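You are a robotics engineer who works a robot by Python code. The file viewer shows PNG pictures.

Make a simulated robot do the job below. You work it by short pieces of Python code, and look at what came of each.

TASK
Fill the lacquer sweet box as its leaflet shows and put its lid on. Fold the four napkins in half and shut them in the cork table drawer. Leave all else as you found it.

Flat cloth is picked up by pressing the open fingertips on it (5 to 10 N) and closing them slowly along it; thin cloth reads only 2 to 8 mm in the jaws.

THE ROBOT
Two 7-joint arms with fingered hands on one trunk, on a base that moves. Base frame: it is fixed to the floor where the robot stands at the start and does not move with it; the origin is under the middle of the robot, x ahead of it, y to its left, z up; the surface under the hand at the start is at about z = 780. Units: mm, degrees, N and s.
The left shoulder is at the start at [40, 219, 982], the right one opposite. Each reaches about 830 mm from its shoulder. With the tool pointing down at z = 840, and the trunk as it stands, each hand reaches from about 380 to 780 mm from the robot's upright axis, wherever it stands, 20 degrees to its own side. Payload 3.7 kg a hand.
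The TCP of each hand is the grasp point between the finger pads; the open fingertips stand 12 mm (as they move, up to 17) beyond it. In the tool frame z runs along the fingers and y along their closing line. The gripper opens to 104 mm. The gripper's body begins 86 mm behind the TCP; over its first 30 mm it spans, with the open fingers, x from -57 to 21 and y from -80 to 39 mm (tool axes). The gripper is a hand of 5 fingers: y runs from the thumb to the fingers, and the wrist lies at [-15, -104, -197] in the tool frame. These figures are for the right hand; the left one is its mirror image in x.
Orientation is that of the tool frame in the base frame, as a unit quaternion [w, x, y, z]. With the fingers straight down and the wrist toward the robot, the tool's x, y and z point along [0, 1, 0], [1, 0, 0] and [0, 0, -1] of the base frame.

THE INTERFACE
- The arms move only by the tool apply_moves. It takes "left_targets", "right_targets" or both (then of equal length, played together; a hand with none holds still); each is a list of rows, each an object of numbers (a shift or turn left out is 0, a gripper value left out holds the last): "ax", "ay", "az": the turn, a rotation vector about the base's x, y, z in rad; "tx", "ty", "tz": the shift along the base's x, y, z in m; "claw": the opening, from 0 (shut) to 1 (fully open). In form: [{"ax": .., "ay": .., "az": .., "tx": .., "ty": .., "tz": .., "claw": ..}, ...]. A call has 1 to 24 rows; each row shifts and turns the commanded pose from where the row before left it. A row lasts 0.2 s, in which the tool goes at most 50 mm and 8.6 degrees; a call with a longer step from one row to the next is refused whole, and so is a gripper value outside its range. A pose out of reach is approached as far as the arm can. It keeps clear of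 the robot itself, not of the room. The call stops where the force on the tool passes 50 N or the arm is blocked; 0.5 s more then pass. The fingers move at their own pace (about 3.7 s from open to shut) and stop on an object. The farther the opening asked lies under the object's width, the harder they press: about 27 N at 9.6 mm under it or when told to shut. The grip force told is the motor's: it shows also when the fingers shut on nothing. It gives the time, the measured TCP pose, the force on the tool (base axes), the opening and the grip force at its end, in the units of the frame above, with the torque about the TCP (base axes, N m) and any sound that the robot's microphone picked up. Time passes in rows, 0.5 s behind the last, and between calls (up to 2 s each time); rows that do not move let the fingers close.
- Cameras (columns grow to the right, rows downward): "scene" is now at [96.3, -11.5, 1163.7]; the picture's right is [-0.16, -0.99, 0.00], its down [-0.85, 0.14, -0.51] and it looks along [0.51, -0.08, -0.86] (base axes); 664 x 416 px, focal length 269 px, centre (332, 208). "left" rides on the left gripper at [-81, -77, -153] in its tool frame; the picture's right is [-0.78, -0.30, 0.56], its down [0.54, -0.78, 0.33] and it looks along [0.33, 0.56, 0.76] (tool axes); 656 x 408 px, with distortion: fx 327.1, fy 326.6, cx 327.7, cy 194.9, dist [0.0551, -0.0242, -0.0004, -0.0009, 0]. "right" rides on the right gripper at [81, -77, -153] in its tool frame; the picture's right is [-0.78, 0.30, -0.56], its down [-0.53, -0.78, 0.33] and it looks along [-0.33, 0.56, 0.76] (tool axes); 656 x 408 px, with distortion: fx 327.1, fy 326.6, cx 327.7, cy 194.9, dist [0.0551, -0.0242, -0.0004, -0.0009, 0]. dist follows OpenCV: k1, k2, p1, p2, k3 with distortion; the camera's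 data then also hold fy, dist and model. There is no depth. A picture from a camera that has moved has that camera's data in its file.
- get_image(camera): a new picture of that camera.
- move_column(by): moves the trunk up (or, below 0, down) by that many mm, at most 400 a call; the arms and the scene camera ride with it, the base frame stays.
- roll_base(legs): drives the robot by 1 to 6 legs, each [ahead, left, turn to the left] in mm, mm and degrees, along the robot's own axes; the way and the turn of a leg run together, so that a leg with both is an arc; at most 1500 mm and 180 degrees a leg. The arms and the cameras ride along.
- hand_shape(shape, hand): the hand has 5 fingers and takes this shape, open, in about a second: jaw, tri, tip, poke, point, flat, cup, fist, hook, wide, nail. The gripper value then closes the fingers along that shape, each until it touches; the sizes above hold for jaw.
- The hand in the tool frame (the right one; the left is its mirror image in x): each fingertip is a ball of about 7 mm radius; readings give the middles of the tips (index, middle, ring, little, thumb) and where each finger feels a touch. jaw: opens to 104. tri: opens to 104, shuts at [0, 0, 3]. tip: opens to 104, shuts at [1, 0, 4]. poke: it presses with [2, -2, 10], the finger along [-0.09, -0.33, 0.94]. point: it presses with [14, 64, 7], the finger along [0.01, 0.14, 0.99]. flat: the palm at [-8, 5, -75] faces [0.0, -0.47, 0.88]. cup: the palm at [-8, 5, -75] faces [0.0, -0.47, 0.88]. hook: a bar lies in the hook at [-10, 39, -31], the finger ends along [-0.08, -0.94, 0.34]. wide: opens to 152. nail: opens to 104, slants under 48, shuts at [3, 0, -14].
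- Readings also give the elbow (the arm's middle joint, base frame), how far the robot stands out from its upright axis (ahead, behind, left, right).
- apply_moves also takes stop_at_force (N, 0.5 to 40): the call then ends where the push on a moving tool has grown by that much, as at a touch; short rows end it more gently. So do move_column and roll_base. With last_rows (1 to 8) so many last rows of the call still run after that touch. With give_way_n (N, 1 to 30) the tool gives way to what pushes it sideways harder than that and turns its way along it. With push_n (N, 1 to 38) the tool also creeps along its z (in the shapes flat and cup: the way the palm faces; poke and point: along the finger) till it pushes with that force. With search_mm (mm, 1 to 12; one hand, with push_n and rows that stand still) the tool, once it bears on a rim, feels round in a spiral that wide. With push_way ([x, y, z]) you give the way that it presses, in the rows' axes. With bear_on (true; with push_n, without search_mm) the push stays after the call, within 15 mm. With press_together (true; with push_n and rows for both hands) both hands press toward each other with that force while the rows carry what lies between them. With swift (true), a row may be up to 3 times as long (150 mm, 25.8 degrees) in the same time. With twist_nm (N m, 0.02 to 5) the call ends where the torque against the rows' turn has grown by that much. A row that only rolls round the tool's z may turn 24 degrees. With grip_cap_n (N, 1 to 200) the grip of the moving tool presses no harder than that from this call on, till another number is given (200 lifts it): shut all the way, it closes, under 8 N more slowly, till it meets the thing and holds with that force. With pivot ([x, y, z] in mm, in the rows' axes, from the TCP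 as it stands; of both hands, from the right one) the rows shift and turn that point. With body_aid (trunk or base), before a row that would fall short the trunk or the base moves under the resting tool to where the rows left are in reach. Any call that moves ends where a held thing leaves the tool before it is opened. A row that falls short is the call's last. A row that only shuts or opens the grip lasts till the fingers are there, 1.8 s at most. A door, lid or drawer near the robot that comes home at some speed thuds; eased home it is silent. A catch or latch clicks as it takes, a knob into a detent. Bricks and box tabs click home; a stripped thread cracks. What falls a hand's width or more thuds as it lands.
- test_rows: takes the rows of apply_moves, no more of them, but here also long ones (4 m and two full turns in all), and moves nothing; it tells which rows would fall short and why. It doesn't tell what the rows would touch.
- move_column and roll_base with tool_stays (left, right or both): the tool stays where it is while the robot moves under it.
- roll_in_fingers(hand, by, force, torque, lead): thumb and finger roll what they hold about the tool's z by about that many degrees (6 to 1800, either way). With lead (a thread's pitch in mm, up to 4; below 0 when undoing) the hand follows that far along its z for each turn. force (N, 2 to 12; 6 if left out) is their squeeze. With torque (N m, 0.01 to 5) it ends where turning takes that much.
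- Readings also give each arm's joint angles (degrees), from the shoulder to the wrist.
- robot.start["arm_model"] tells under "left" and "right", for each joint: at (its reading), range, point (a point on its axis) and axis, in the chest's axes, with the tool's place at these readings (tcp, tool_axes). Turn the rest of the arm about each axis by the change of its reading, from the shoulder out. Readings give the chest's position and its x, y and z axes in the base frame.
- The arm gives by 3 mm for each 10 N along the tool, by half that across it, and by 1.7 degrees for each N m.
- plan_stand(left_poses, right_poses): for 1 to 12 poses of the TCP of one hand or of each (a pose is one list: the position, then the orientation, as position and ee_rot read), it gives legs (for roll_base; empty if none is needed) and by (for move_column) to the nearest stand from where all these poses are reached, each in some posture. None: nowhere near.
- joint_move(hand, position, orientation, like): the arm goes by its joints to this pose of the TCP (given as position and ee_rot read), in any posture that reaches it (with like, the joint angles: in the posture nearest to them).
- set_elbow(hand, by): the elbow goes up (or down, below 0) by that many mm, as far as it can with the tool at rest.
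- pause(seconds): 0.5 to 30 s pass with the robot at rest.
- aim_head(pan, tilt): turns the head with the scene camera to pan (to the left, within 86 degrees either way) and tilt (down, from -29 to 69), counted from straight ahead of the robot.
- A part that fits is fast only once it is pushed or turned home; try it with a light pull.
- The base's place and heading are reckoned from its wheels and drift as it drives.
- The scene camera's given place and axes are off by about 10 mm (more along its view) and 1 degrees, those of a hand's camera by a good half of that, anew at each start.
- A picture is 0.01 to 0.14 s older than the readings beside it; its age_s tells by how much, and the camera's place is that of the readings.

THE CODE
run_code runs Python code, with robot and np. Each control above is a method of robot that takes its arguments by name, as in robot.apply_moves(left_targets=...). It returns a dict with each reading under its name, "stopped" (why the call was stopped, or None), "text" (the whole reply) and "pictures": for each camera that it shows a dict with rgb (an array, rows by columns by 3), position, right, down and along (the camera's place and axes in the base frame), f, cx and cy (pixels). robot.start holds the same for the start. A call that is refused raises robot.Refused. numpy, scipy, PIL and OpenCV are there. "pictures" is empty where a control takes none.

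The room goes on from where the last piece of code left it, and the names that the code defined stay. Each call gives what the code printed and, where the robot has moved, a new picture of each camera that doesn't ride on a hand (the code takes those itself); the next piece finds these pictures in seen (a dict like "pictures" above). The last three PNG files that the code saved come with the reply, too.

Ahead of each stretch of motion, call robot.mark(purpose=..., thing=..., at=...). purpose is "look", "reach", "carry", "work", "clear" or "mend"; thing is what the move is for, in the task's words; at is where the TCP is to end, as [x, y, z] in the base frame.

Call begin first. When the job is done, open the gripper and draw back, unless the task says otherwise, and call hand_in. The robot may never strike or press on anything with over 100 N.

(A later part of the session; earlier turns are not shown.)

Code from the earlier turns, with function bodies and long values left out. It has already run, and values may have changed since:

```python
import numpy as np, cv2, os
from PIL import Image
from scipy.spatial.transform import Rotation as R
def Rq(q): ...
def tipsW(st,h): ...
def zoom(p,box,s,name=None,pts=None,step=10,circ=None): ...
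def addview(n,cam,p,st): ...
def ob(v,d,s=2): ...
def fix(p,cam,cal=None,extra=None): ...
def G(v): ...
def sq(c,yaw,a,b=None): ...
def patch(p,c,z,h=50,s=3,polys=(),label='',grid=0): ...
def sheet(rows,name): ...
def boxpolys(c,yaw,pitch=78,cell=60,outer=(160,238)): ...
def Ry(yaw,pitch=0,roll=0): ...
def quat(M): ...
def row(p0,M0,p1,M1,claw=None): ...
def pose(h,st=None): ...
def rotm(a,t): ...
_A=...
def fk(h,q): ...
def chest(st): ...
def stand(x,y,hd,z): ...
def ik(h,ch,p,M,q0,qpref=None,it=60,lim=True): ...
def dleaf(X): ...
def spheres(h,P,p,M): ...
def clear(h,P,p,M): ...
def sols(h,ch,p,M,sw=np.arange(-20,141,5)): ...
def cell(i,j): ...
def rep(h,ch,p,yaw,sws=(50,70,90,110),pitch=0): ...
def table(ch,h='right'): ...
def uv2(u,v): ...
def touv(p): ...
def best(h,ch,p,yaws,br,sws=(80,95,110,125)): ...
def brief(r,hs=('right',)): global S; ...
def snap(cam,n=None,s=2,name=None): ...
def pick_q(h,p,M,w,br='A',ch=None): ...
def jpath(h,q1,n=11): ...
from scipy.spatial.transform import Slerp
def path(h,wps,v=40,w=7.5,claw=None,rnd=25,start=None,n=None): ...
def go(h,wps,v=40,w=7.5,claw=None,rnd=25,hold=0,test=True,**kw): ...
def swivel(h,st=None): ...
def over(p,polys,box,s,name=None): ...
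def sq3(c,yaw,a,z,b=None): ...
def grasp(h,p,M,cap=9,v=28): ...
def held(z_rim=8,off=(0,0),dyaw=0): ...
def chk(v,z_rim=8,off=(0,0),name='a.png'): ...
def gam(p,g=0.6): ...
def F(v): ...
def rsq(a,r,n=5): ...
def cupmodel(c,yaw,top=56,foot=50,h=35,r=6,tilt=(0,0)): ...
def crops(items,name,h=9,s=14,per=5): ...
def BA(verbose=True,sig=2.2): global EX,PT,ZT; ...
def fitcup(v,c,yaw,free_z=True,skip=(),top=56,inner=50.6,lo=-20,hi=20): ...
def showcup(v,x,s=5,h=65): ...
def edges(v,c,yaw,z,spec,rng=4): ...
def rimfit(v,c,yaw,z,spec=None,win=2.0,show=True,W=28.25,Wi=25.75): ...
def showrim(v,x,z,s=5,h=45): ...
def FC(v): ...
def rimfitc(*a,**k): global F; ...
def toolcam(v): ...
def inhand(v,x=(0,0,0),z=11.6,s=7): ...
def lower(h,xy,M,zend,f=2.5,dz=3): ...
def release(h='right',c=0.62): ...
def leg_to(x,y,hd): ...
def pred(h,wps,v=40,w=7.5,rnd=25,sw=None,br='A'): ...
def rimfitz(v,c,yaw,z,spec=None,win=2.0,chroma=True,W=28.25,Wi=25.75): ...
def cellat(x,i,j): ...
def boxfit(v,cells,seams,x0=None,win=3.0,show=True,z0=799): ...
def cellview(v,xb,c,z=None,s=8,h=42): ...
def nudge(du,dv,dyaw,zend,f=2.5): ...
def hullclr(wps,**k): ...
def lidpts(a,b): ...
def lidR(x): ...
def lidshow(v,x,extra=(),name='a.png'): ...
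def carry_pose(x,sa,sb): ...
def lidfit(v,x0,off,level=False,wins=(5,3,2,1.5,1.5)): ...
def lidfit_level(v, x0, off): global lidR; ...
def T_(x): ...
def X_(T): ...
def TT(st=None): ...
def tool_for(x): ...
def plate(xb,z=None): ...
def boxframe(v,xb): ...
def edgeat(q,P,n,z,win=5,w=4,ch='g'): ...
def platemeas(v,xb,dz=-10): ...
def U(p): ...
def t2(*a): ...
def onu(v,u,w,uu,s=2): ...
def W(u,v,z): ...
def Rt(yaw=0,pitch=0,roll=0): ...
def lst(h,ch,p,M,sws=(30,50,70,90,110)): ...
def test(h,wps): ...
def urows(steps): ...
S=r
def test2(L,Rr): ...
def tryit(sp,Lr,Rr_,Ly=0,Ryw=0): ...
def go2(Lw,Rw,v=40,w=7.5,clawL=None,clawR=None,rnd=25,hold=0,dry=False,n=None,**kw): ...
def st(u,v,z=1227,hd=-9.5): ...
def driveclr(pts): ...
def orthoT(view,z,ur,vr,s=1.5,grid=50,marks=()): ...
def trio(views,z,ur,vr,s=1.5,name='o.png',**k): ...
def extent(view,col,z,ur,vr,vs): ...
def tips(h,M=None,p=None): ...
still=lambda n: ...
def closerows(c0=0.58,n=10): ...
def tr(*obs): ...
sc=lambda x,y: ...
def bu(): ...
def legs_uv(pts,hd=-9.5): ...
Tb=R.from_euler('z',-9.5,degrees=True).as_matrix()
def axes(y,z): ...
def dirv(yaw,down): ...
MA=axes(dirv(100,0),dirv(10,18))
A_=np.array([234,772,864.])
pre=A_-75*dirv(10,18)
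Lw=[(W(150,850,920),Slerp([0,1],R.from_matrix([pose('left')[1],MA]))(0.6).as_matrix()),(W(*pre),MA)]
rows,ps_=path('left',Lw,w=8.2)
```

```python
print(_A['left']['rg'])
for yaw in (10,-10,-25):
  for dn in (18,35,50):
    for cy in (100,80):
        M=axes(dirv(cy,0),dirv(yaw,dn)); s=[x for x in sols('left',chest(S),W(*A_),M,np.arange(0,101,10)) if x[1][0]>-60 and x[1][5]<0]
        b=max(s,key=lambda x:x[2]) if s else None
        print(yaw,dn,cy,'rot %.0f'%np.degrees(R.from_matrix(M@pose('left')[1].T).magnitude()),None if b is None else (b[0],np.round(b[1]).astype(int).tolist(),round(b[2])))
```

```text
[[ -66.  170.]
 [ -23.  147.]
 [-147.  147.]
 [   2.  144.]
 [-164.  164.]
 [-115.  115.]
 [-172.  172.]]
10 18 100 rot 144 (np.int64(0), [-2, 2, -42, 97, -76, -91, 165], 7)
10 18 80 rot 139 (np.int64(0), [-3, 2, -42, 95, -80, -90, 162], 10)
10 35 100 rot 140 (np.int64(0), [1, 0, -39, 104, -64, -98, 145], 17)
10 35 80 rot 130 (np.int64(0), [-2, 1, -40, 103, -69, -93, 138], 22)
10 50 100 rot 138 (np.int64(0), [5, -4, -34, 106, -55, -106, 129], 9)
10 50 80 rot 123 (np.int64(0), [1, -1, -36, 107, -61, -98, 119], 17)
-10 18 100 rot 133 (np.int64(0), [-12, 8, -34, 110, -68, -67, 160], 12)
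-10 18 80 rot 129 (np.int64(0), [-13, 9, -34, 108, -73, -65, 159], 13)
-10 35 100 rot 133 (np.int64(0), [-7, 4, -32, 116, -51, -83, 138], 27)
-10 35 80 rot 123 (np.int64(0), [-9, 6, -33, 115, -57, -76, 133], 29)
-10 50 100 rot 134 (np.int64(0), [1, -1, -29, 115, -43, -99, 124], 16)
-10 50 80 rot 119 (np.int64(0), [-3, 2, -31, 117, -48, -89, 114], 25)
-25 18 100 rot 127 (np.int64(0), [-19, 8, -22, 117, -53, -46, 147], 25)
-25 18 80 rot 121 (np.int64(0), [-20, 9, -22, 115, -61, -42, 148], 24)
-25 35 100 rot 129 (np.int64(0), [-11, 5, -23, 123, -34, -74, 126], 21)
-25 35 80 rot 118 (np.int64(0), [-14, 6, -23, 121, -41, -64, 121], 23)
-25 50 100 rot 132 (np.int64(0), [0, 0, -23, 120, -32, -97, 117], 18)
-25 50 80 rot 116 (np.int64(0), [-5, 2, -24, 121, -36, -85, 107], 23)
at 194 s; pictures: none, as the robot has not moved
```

```python
def rotv(d,a): c,s=np.cos(np.radians(a)),np.sin(np.radians(a)); return np.array([c*d[0]-s*d[1],s*d[0]+c*d[1],d[2]])
Rp=np.array([300,690,1100.])
for ry in (-45,-60,-75):
    Mr2=R.from_euler('z',ry,degrees=True).as_matrix()@pose('right')[1]
    print(ry,'R',lst('right',chest(S),W(*Rp),Mr2,(50,70,90)))
    G=Rp+rotv(A_-np.array([270,720,1085.]),ry)
    for yaw in (ry+10,ry-10):
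        for dn in (25,40):
            M=axes(dirv(yaw+90,0),dirv(yaw,dn))
            print('   ',G.round(),yaw,dn,'rot %.0f'%np.degrees(R.from_matrix(M@pose('left')[1].T).magnitude()),lst('left',chest(S),W(*G),M,(20,50,80)))
print(swivel('left'),swivel('right'))
```

```text
-45 R 90:[96, -6, -85, 78, 60, -113, 118]
    [311. 752. 879.] -35 25 rot 107 20:[-2, 17, -27, 109, -36, -45, 127] 50:[14, 35, -53, 109, -36, -60, 153]
    [311. 752. 879.] -35 40 rot 100 20:[4, 15, -28, 113, -24, -64, 109] 50:[21, 34, -54, 113, -18, -73, 135] 80:[50, 41, -90, 113, -9, -80, 161]
    [311. 752. 879.] -55 25 rot 93 20:[-4, 15, -11, 107, 15, -29, 73] 50:[5, 37, -35, 107, -15, -29, 126] 80:[31, 51, -72, 107, -32, -40, 167]
    [311. 752. 879.] -55 40 rot 84 20:[1, 16, -15, 112, 6, -50, 75] 50:[13, 37, -38, 112, -1, -49, 109] 80:[41, 51, -76, 112, -8, -51, 143]
-60 R 
    [327. 747. 879.] -50 25 rot 96 20:[-2, 15, -16, 106, -2, -30, 92] 50:[10, 36, -41, 106, -23, -36, 136] 80:[37, 48, -78, 106, -31, -48, 169]
    [327. 747. 879.] -50 40 rot 88 20:[4, 15, -19, 110, -3, -52, 85] 50:[17, 36, -43, 110, -6, -54, 117] 80:[45, 47, -81, 110, -8, -57, 147]
    [327. 747. 879.] -70 25 rot 83 20:[3, 15, -5, 98, 54, -37, 33] 50:[10, 36, -29, 98, 43, -19, 67] 80:[31, 51, -65, 98, -26, -14, 157]
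    [327. 747. 879.] -70 40 rot 73 20:[6, 16, -9, 104, 32, -50, 46] 50:[15, 37, -32, 104, 27, -38, 77] 80:[40, 51, -69, 104, 9, -30, 120]
-75 R 
    [341. 738. 879.] -65 25 rot 86 20:[4, 15, -9, 98, 41, -32, 47] 50:[12, 35, -34, 98, 17, -20, 94] 80:[35, 49, -70, 98, -29, -23, 162]
    [341. 738. 879.] -65 40 rot 77 20:[8, 15, -13, 103, 22, -48, 57] 50:[18, 36, -37, 103, 16, -40, 90] 80:[44, 49, -74, 103, 2, -36, 130]
    [341. 738. 879.] -85 25 rot 75 20:[13, 16, -4, 85, 73, -50, 12] 50:[19, 34, -29, 85, 92, -29, 16] 80:[38, 48, -65, 85, 139, -10, -11]
    [341. 738. 879.] -85 40 rot 64 20:[15, 16, -7, 93, 52, -56, 23] 50:[22, 36, -32, 93, 61, -37, 40] 80:[44, 49, -68, 93, 58, -18, 65]
94.33625331533689 79.42579549180891
at 194 s; pictures: none, as the robot has not moved
```

```python
Rp=np.array([305,690,1085.]); Mr2=R.from_euler('z',-35,degrees=True).as_matrix()@pose('right')[1]
G=Rp+rotv(A_-np.array([270,720,1085.]),-35); dA=dirv(-50,35); MA=axes(dirv(40,0),dA); pre=G-80*dA; print(G,pre)
print(lst('left',chest(S),W(*G),MA,(50,70,90)))
go2([(W(*pre),MA)],[(W(*Rp),Mr2)],w=8,clawL=0.48,hold=4)
snap('scene','s20',2,'scene.png'); snap('left','l12',2,'left.png'); snap('right','r58',2,'right.png')
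```

```text
[305.3 753.2 864. ] [263.2 803.4 909.9]
50:[10, 37, -41, 111, -14, -46, 124] 70:[26, 46, -64, 111, -18, -51, 146] 90:[50, 49, -94, 111, -20, -56, 166]
rows 17 min cam dist 185 every row is in reach
t 197.8 stopped: None
left [391.9 748.7 910.2] ypr [ 30.4   0.1 -54.9] F [1.7, -0.5, -1.2] T [-0.04, -0.05, -0.04] w 47.2 g 0.0 
   q [22.3, 61.2, -60.7, 124.9, -15.4, -51.4, 147.8] elb [94.9, 1102.0, 1076.0] clr 526/2
right [ 414.2  630.4 1085.4] ypr [-40.8  -0.2   4. ] F [-0.3, 0.2, -0.4] T [-0.04, -0.06, 0.01] w 0.0 g 26.9 
   q [98.6, -2.2, -89.9, 82.8, 63.0, -103.4, 113.4] elb [221.9, 397.1, 1274.9] clr 281/0
   left_mean force : [1.74, -0.45, -1.34]
   right_mean force : [-0.16, 0.17, -0.37]
   left joints allow a turn about the tool's z of : [50.0, -110.0]
   right joints allow a turn about the tool's z of : [60.0, -180.0]
   base [-98.4, 638.1, -9.2] chest [-92.7, 639.8, 1227.5]
at 198 s; pictures: scene, scene.png, left.png, right.png
```

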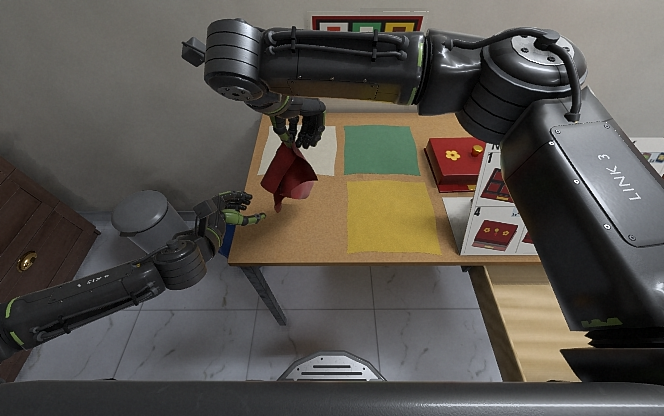

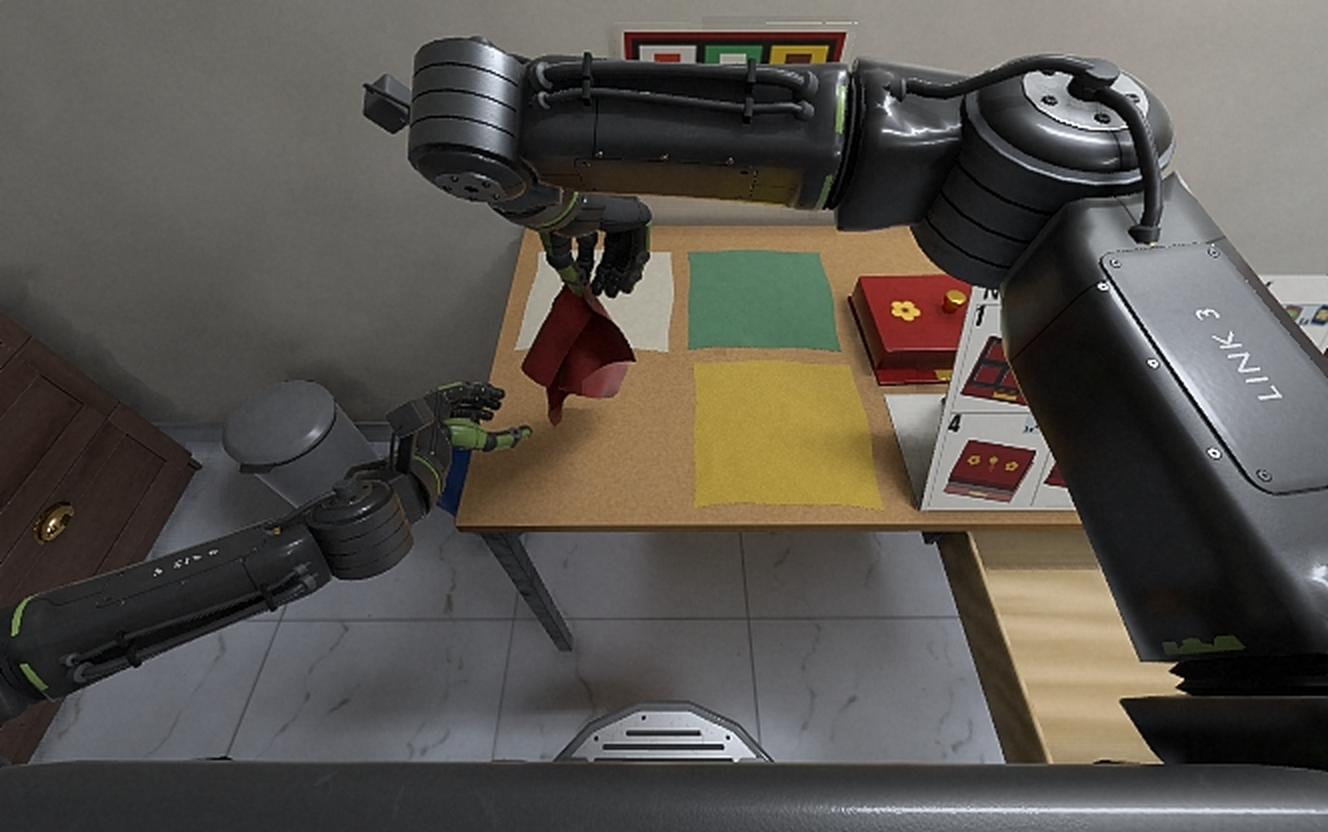

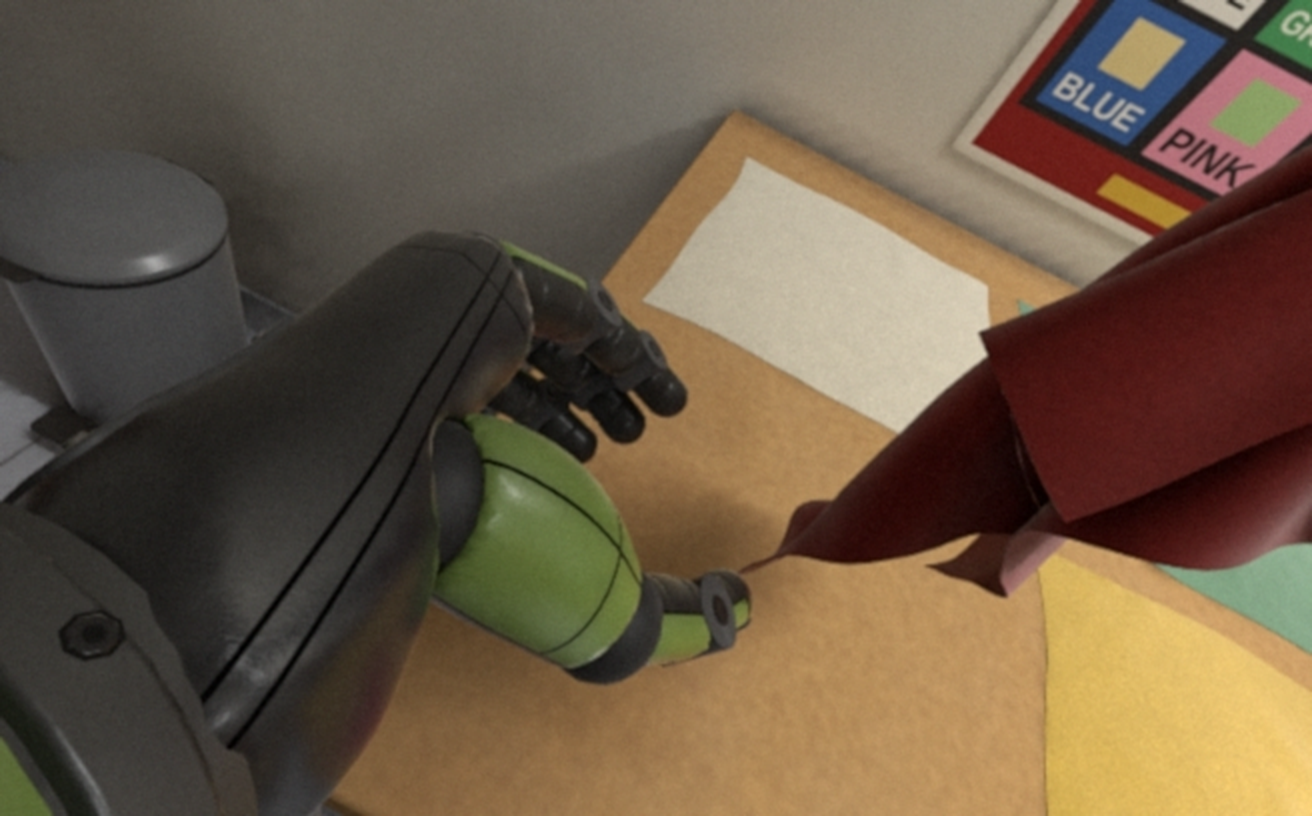

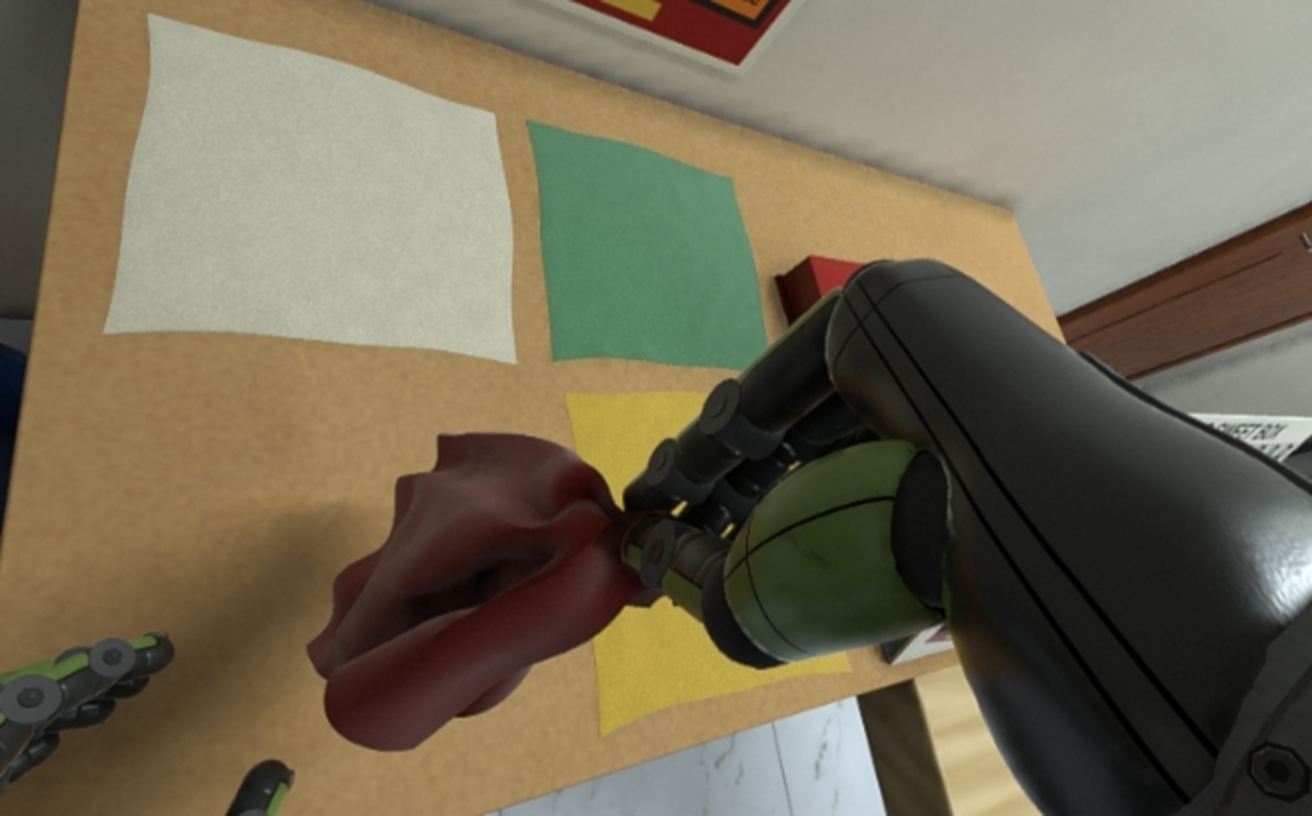

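```python
Image.fromarray(np.hstack([zoom(F('l12'),(350,230,550,320),5)[:450],zoom(F('s20'),(255,165,330,221),8)[:450] if False else cv2.copyMakeBorder(zoom(F('s20'),(255,165,330,221),8),0,2,0,0,0)])).save('z1.png')
def intool(h,uvz): p,M=pose(h); return (M.T@(W(*uvz)-p)).round(1)
X,e=tr(('l12',371,285.5),('r58',153,324.5)); print('A',X,e,intool('left',X))
X,e=tr(('l12',371,285.5),('s20',277.5,213)); print('A',X,e,intool('left',X))
X,e=tr(('r58',153,324.5),('s20',277.5,213)); print('A',X,e,intool('left',X))
print('idx tip',tr(('r58',78,326),('l12',332,196)),tips('left')[0],'thumb',tr(('r58',134,391),('l12',366,298)),tips('left')[4])
```

```text
A [292. 760. 848.] [1.9, 1.9] [21.2 -5.2 78.1]
A [298. 760. 841.] [0.7, 0.7] [24.7 -0.6 85.2]
A [292. 758. 851.] [0.6, 0.6] [17.9 -6.5 77.6]
idx tip (array([297., 817., 909.]), [3.8, 3.8]) [292.  817.6 906.1] thumb (array([243., 776., 907.]), [1.6, 1.6]) [239.4 781.5 901.4]
at 198 s; pictures: z1.png
```

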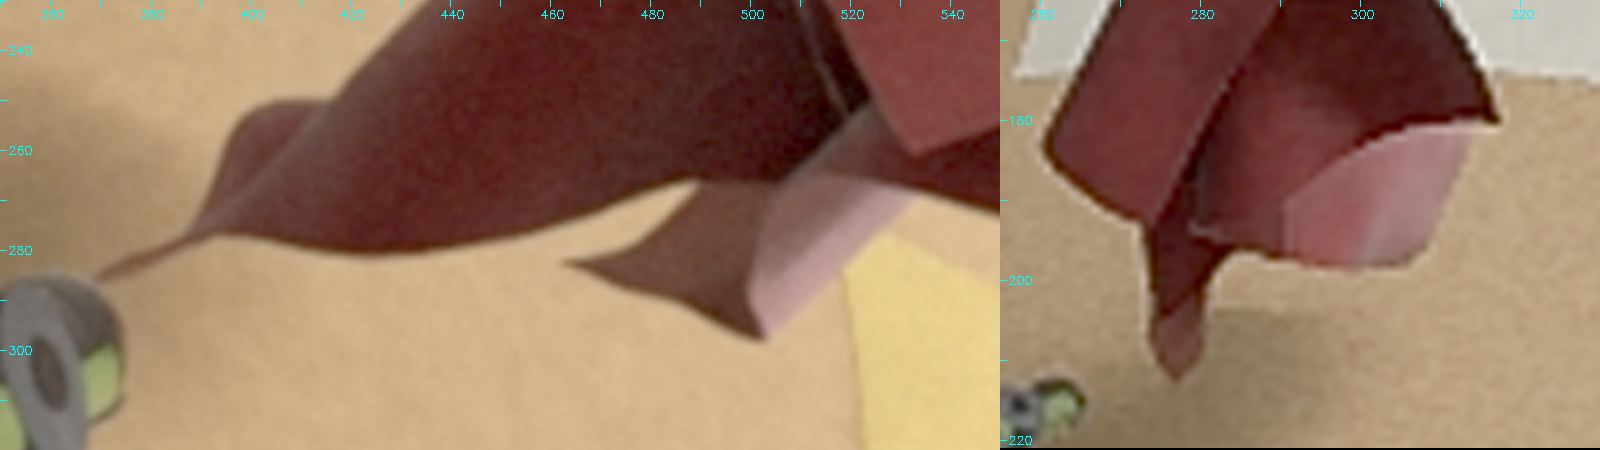

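```python
G=np.array([304,754,865.])
go('left',[(W(*G),MA)],v=25)
snap('left','l13',1,'left0.png')
r=brief(robot.apply_moves(left_targets=[dict(claw=0.0)]+still(3),grip_cap_n=10),('left',))
snap('left','l14',2,'left.png'); snap('right','r59',1,'right.png'); print(S['left_fingertips'])
```

```text
t 199.5 stopped: None
left [424.  692.9 865.1] ypr [ 30.3   0.  -55.1] F [1.5, -0.5, -1.4] T [-0.05, -0.09, -0.02] w 47.2 g 0.1 
   q [25.7, 46.6, -63.8, 111.4, -18.3, -51.1, 145.2] elb [120.9, 1045.9, 1022.8] clr 470/3
   left joints allow a turn about the tool's z of : [50.0, -130.0]
   base [-98.4, 638.1, -9.2] chest [-92.7, 639.5, 1227.0]
t 202.4 stopped: None
left [424.  693.1 865.1] ypr [ 30.4   0.2 -55.1] F [1.5, -0.7, -1.4] T [-0.03, -0.09, -0.01] w 0.0 g 9.8 
   q [25.7, 46.7, -63.7, 111.4, -18.3, -51.1, 145.2] elb [120.9, 1046.1, 1023.9] clr 470/3
   left_mean force : [1.52, -0.58, -1.35]
   right_mean force : [-0.18, 0.21, -0.33]
   left joints allow a turn about the tool's z of : [50.0, -130.0]
   base [-98.4, 638.1, -9.2] chest [-92.6, 639.5, 1227.0]
[[-6.0, 3.3, 6.0], [10.7, 4.0, 4.1], [28.3, 0.4, -0.4], [43.4, 2.1, -12.7], [-0.5, -7.1, 3.6]]
at 204 s; pictures: scene, left0.png, left.png, right.png
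```

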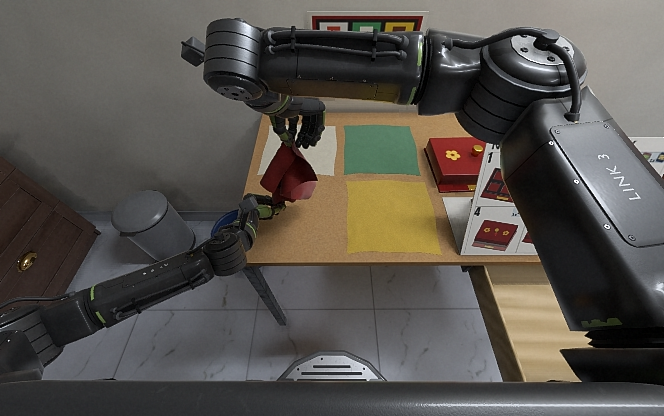

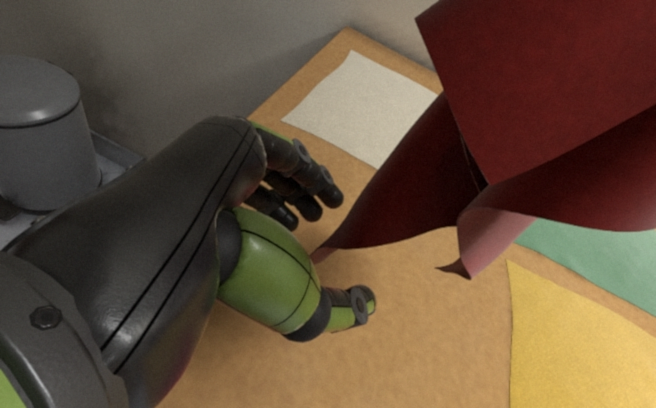

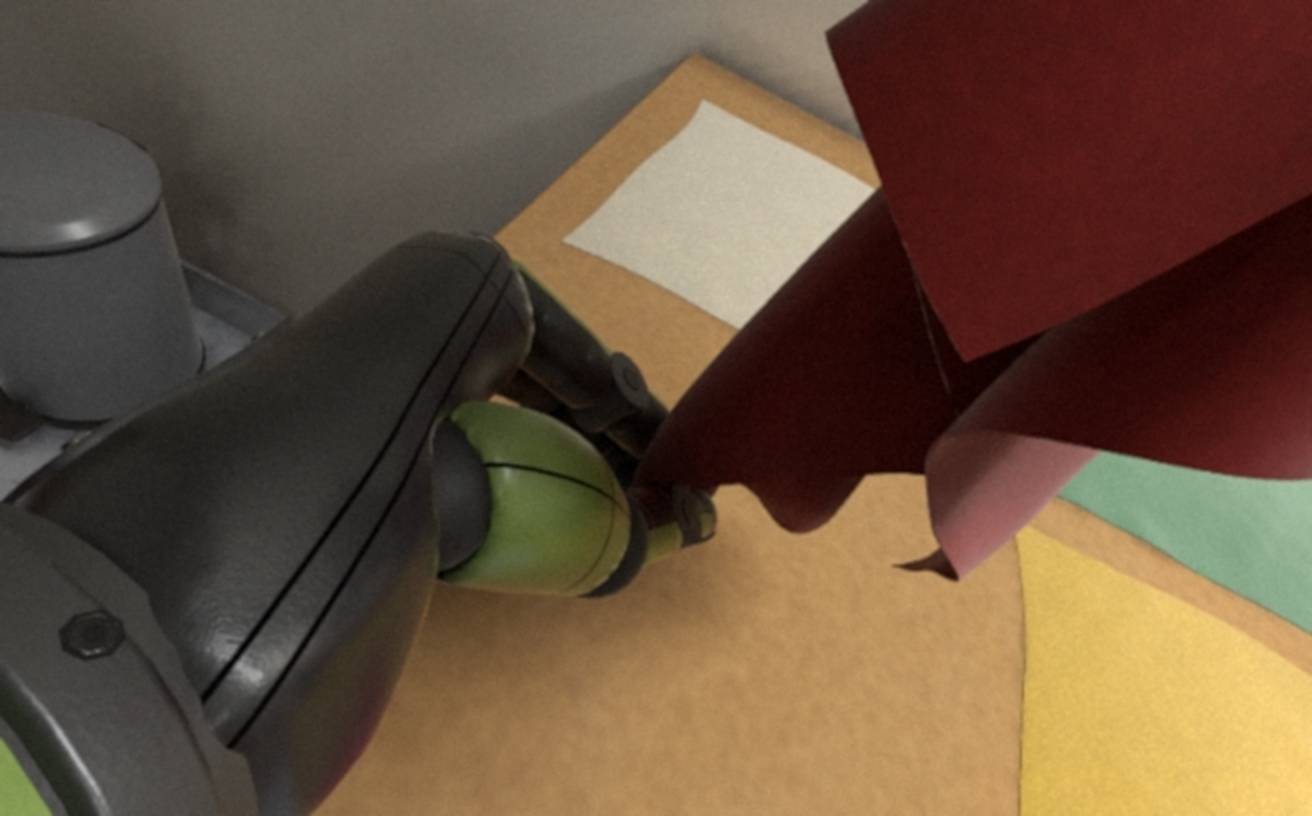

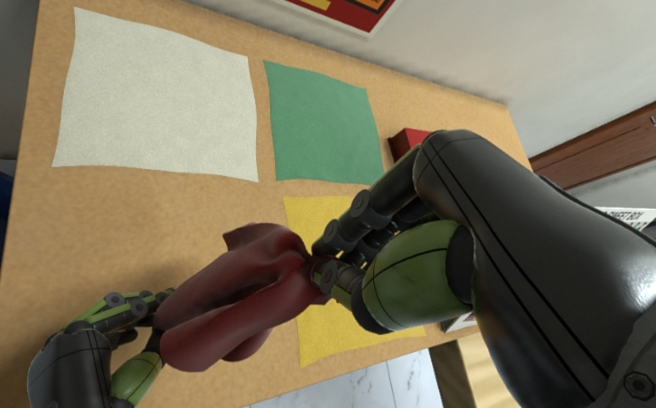

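```python
def handpts(h,p,M):
    s=1 if h=='left' else -1
    L=[([0,0,-5],18),([22*s,5,-10],25),([15*s,10,-60],45),([0,-35,-60],30),([15*s,-30,-110],45),([15*s,-70,-155],40),([15*s,-104,-197],50),([-81*s,-77,-153],25),([-40*s,-80,-155],14)]
    return np.array([p+M@np.array(a,float) for a,_ in L]),np.array([b for _,b in L])
def handgap(Lw,Rw,v=40,w=7.5):
    N=max(len(path('left',Lw,v,w)[0]),len(path('right',Rw,v,w)[0])); o=[];d=[]
    for a,b in zip(path('left',Lw,v,w,n=N)[1],path('right',Rw,v,w,n=N)[1]):
        P,r1=handpts('left',*a);Q,r2=handpts('right',*b); o.append(int((np.linalg.norm(P[:,None]-Q[None],axis=2)-r1[:,None]-r2[None]).min())); d.append(int(np.linalg.norm(a[0]-b[0])))
    print('gap',o,'\ndist',d)
Lw=[(W(315,795,950),Rt(28,0,-48)),(W(325,790,1125),Rt(10,0,-35))]; Rw=[(W(315,615,1060),Rt(-10,0,4)),(W(320,595,1060),Rt(10,0,10))]
handgap(Lw,Rw,30); print(lst('left',chest(S),*Lw[-1],(50,70,90))); pred('right',Rw)
go2(Lw,Rw,v=30,hold=2)
snap('scene','s21',2,'scene.png'); snap('left','l15',1,'left.png'); snap('right','r60',1,'right.png'); print(S['left_fingertips'])
```

```text
gap [98, 94, 103, 94, 81, 76, 78, 86, 100, 118, 129] 
dist [219, 204, 196, 193, 190, 186, 185, 186, 191, 200, 205]
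50:[52, 46, -28, 114, 60, -81, 66] 70:[69, 58, -53, 114, 67, -66, 74] 90:[101, 63, -93, 114, 74, -50, 80]
clearance [(243, 270), (224, 256), (214, 248), (213, 248), (217, 250), (221, 248), (222, 246)]
rows 13 min cam dist 126 every row is in reach
t 206.6 stopped: None
left [ 451.1  726.3 1124.9] ypr [  0.5  -0.1 -35.2] F [0.6, -0.6, -0.8] T [0.0, 0.02, -0.03] w 0.0 g 9.7 
   q [78.6, 61.5, -65.8, 114.0, 69.9, -60.1, 76.2] elb [186.9, 1088.0, 1202.9] clr 533/2
right [ 413.5  534.1 1060.1] ypr [ 0.3 -0.1 10.1] F [-0.1, 0.4, 0.0] T [0.0, -0.03, -0.01] w 0.0 g 26.7 
   q [92.8, 30.7, -88.8, 104.9, 61.6, -68.9, 73.5] elb [162.9, 226.8, 1242.1] clr 235/1
   left_mean force : [0.55, -0.74, -0.72]
   right_mean force : [-0.13, 0.44, 0.09]
   left joints allow a turn about the tool's z of : [200.0, -130.0]
   right joints allow a turn about the tool's z of : [140.0, -150.0]
   base [-98.4, 638.1, -9.2] chest [-92.4, 638.7, 1227.3]
[[-6.0, 3.3, 6.0], [10.7, 4.0, 4.1], [28.3, 0.4, -0.4], [43.4, 2.1, -12.7], [1.6, -6.8, 3.6]]
at 207 s; pictures: scene, scene.png, left.png, right.png
```

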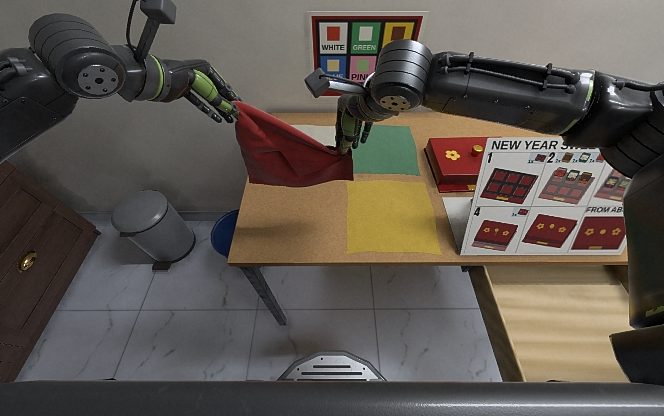

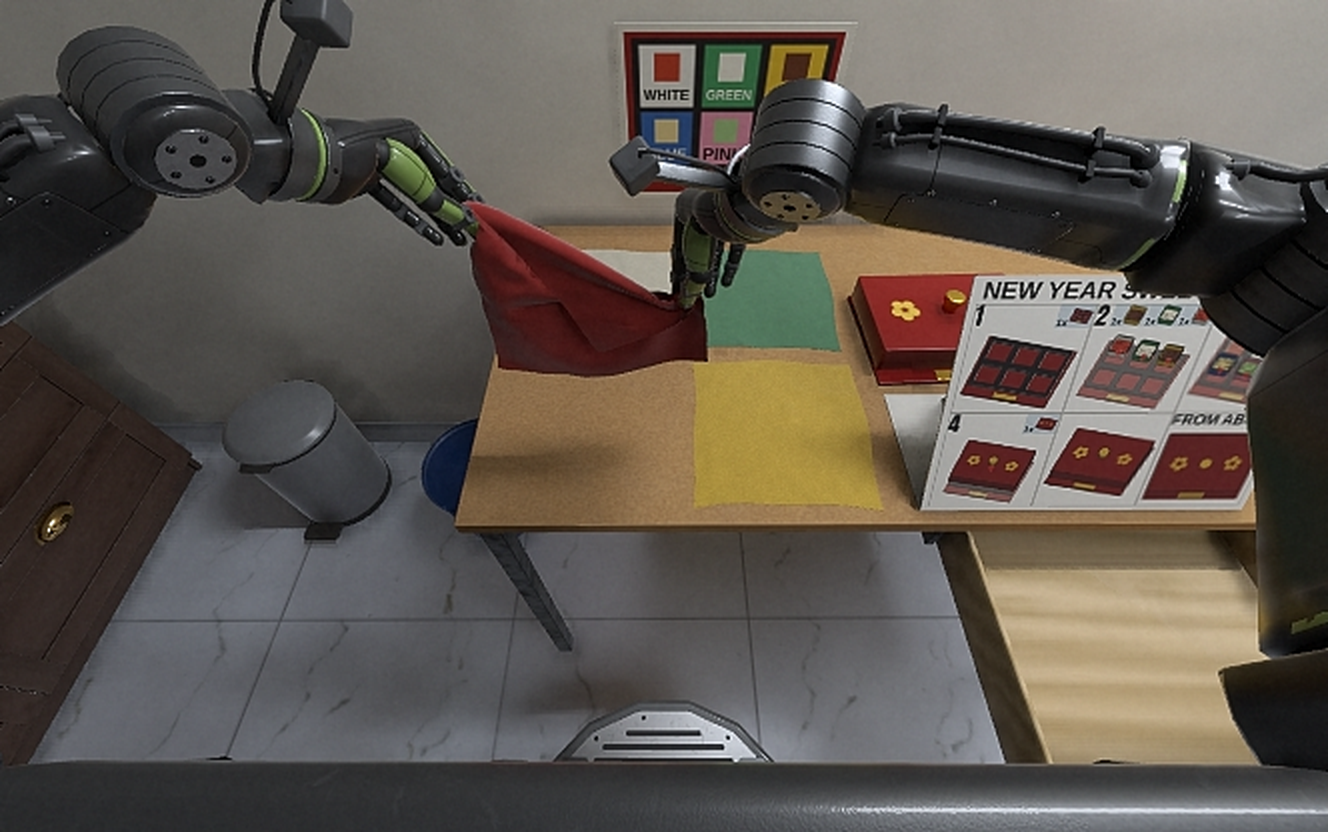

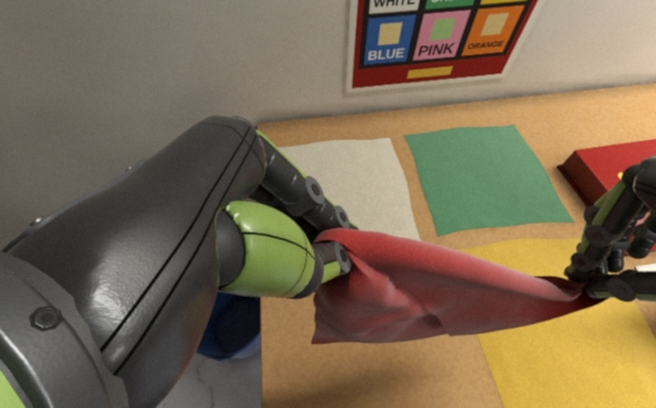

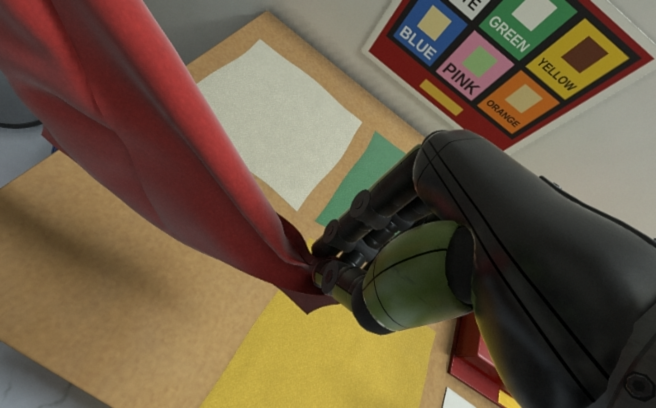

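```python
r=brief(robot.apply_moves(right_targets=[dict(claw=0.45)]+still(4),grip_cap_n=10),('left','right'))
snap('scene','s22',2,'scene.png'); snap('left','l16',1,'left.png'); snap('right','r61',1,'right.png'); print(S['left_fingertips'])
```

```text
t 209.0 stopped: None
left [ 451.2  726.3 1124.8] ypr [  0.5  -0.1 -35.2] F [0.7, -0.3, -0.7] T [-0.01, 0.01, -0.02] w 0.0 g 10.2 
   q [78.6, 61.5, -65.8, 114.0, 69.8, -60.0, 76.3] elb [186.0, 1087.8, 1203.2] clr 533/2
right [ 413.7  533.9 1059.9] ypr [ 0.3 -0.1 10.1] F [-0.2, 0.1, -0.1] T [0.0, -0.04, -0.01] w 46.4 g 0.0 
   q [92.8, 30.7, -88.8, 104.9, 61.5, -68.9, 73.5] elb [162.9, 226.8, 1242.1] clr 235/1
   left_mean force : [0.7, -0.48, -0.7]
   right_mean force : [-0.07, 0.2, -0.12]
   right joints allow a turn about the tool's z of : [140.0, -150.0]
   base [-98.4, 638.1, -9.2] chest [-92.3, 638.5, 1227.3]
[[-6.0, 3.3, 6.0], [10.7, 4.0, 4.1], [28.3, 0.4, -0.4], [43.4, 2.1, -12.7], [1.6, -6.8, 3.6]]
at 210 s; pictures: scene, scene.png, left.png, right.png
```

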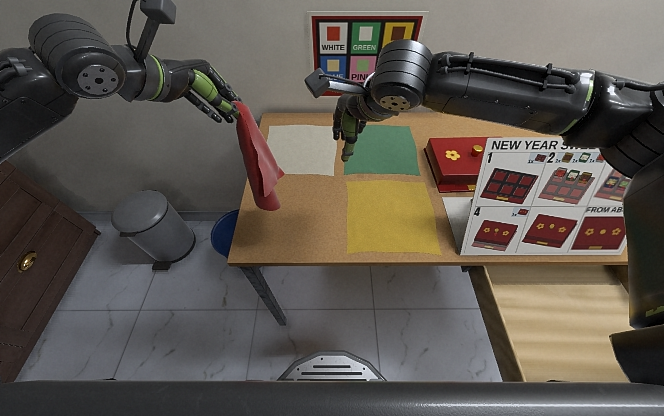

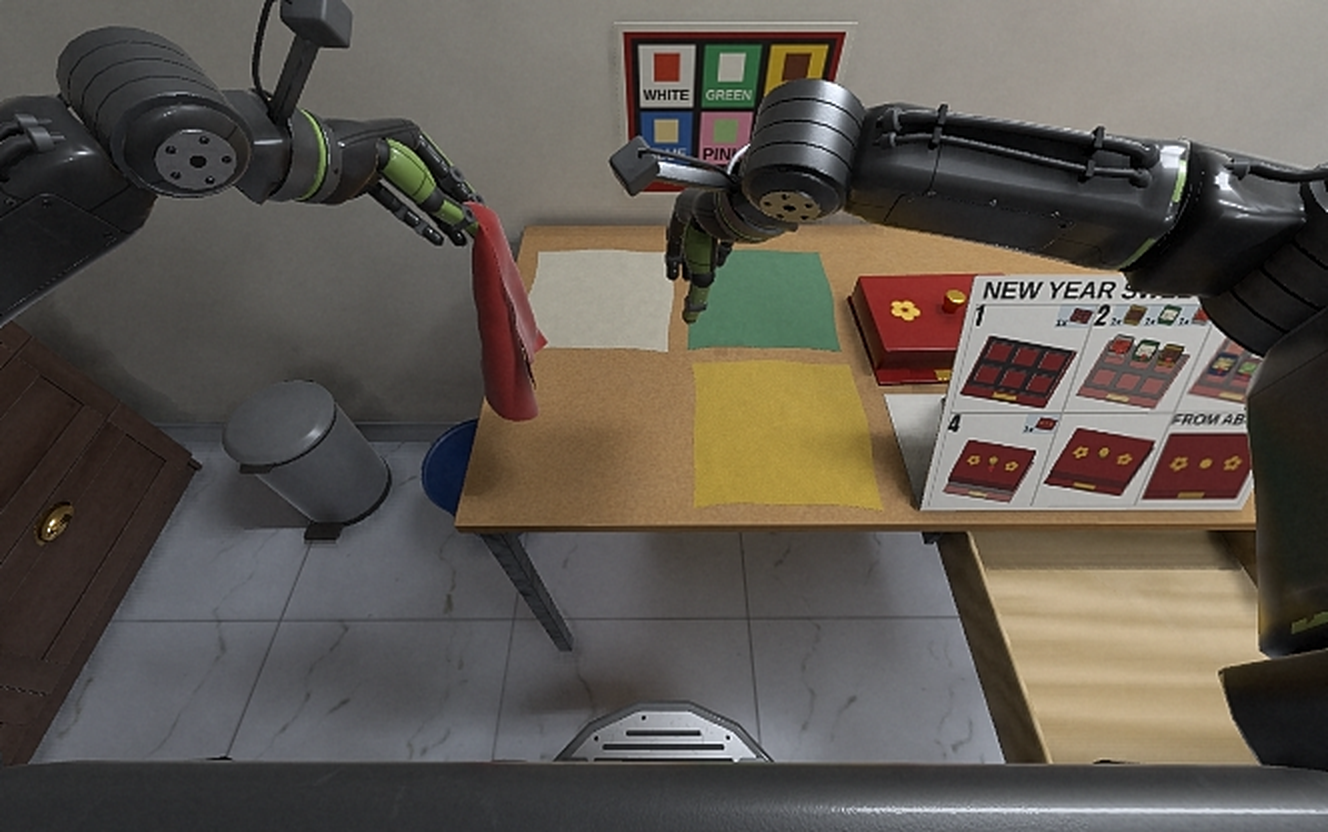

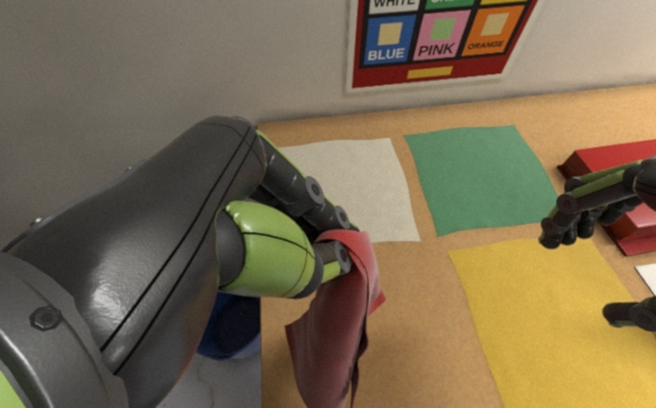

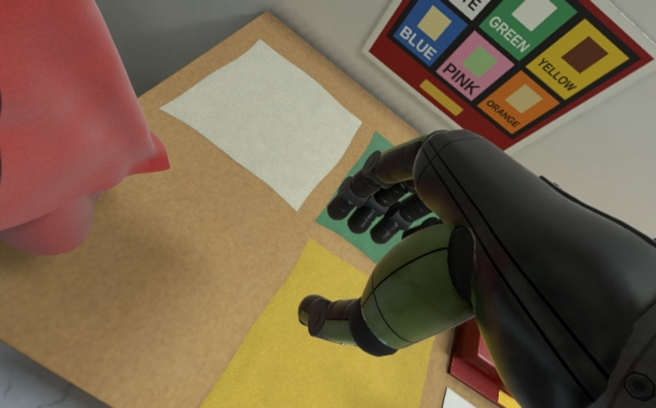

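```python
print('c1',tr(('s22',273.5,171.5),('r61',169,168),('l16',385,298)))
zoom(F('s22'),(225,90,300,220),7,'z1.png'); zoom(F('l16'),(270,220,400,408),5,'z2.png'); zoom(F('r61'),(0,60,200,270),4,'z3.png')
```

```text
c1 (array([345., 739., 954.]), [16.7, 13.3, 4.9])
at 210 s; pictures: z1.png, z2.png, z3.png
```

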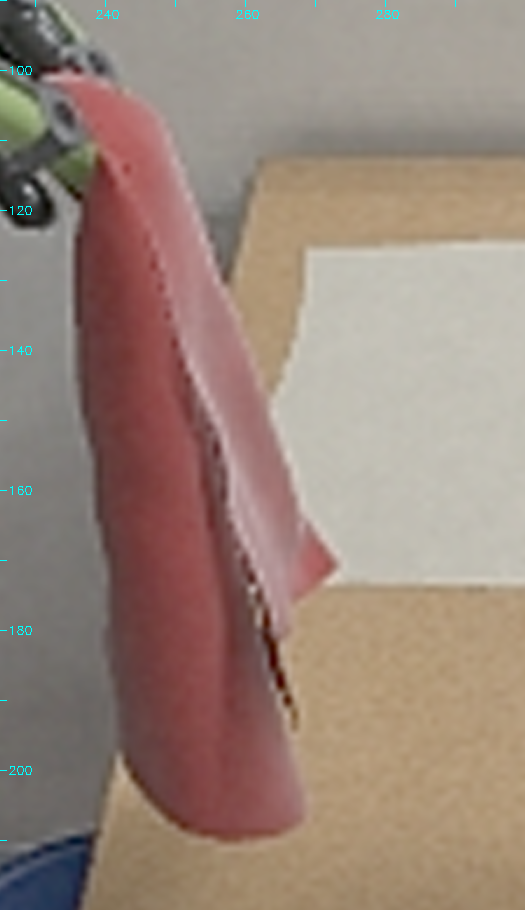

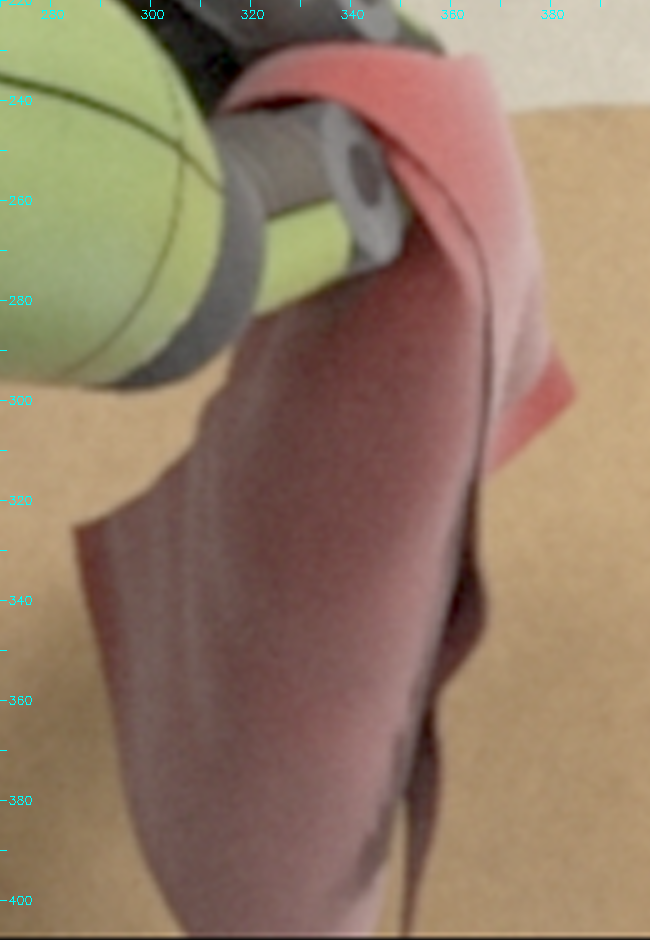

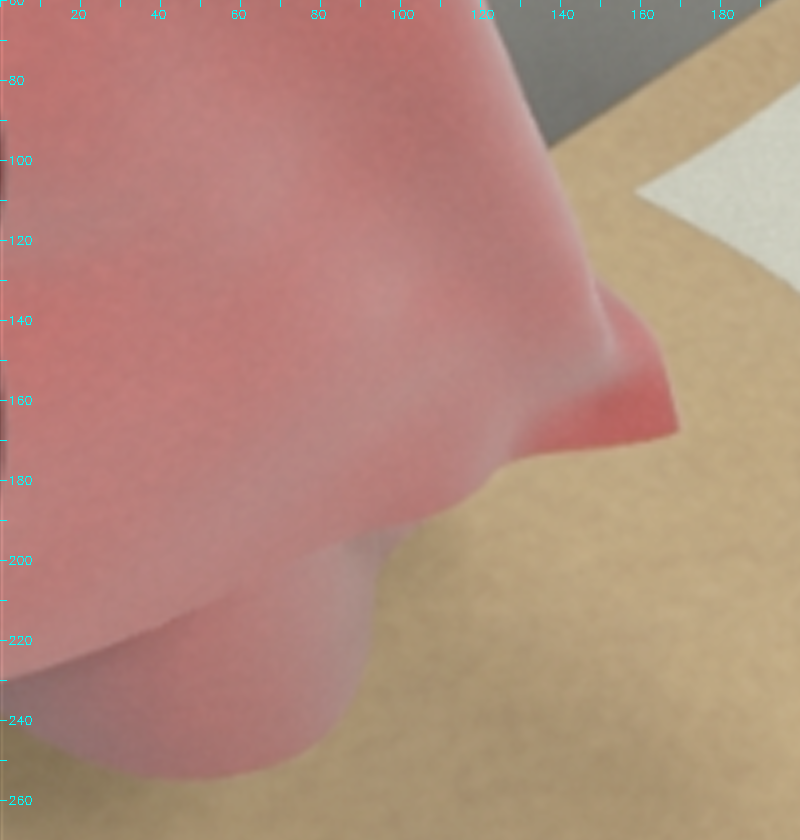

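```python
snap('scene','s23',0); snap('left','l17',0); snap('right','r62',0)
zoom(F('s23'),(225,90,300,220),7,'z1.png'); zoom(F('l17'),(270,220,400,408),5,'z2.png'); zoom(F('r62'),(0,0,220,290),3,'z3.png')
```

```text
at 213 s; pictures: z1.png, z2.png, z3.png
```

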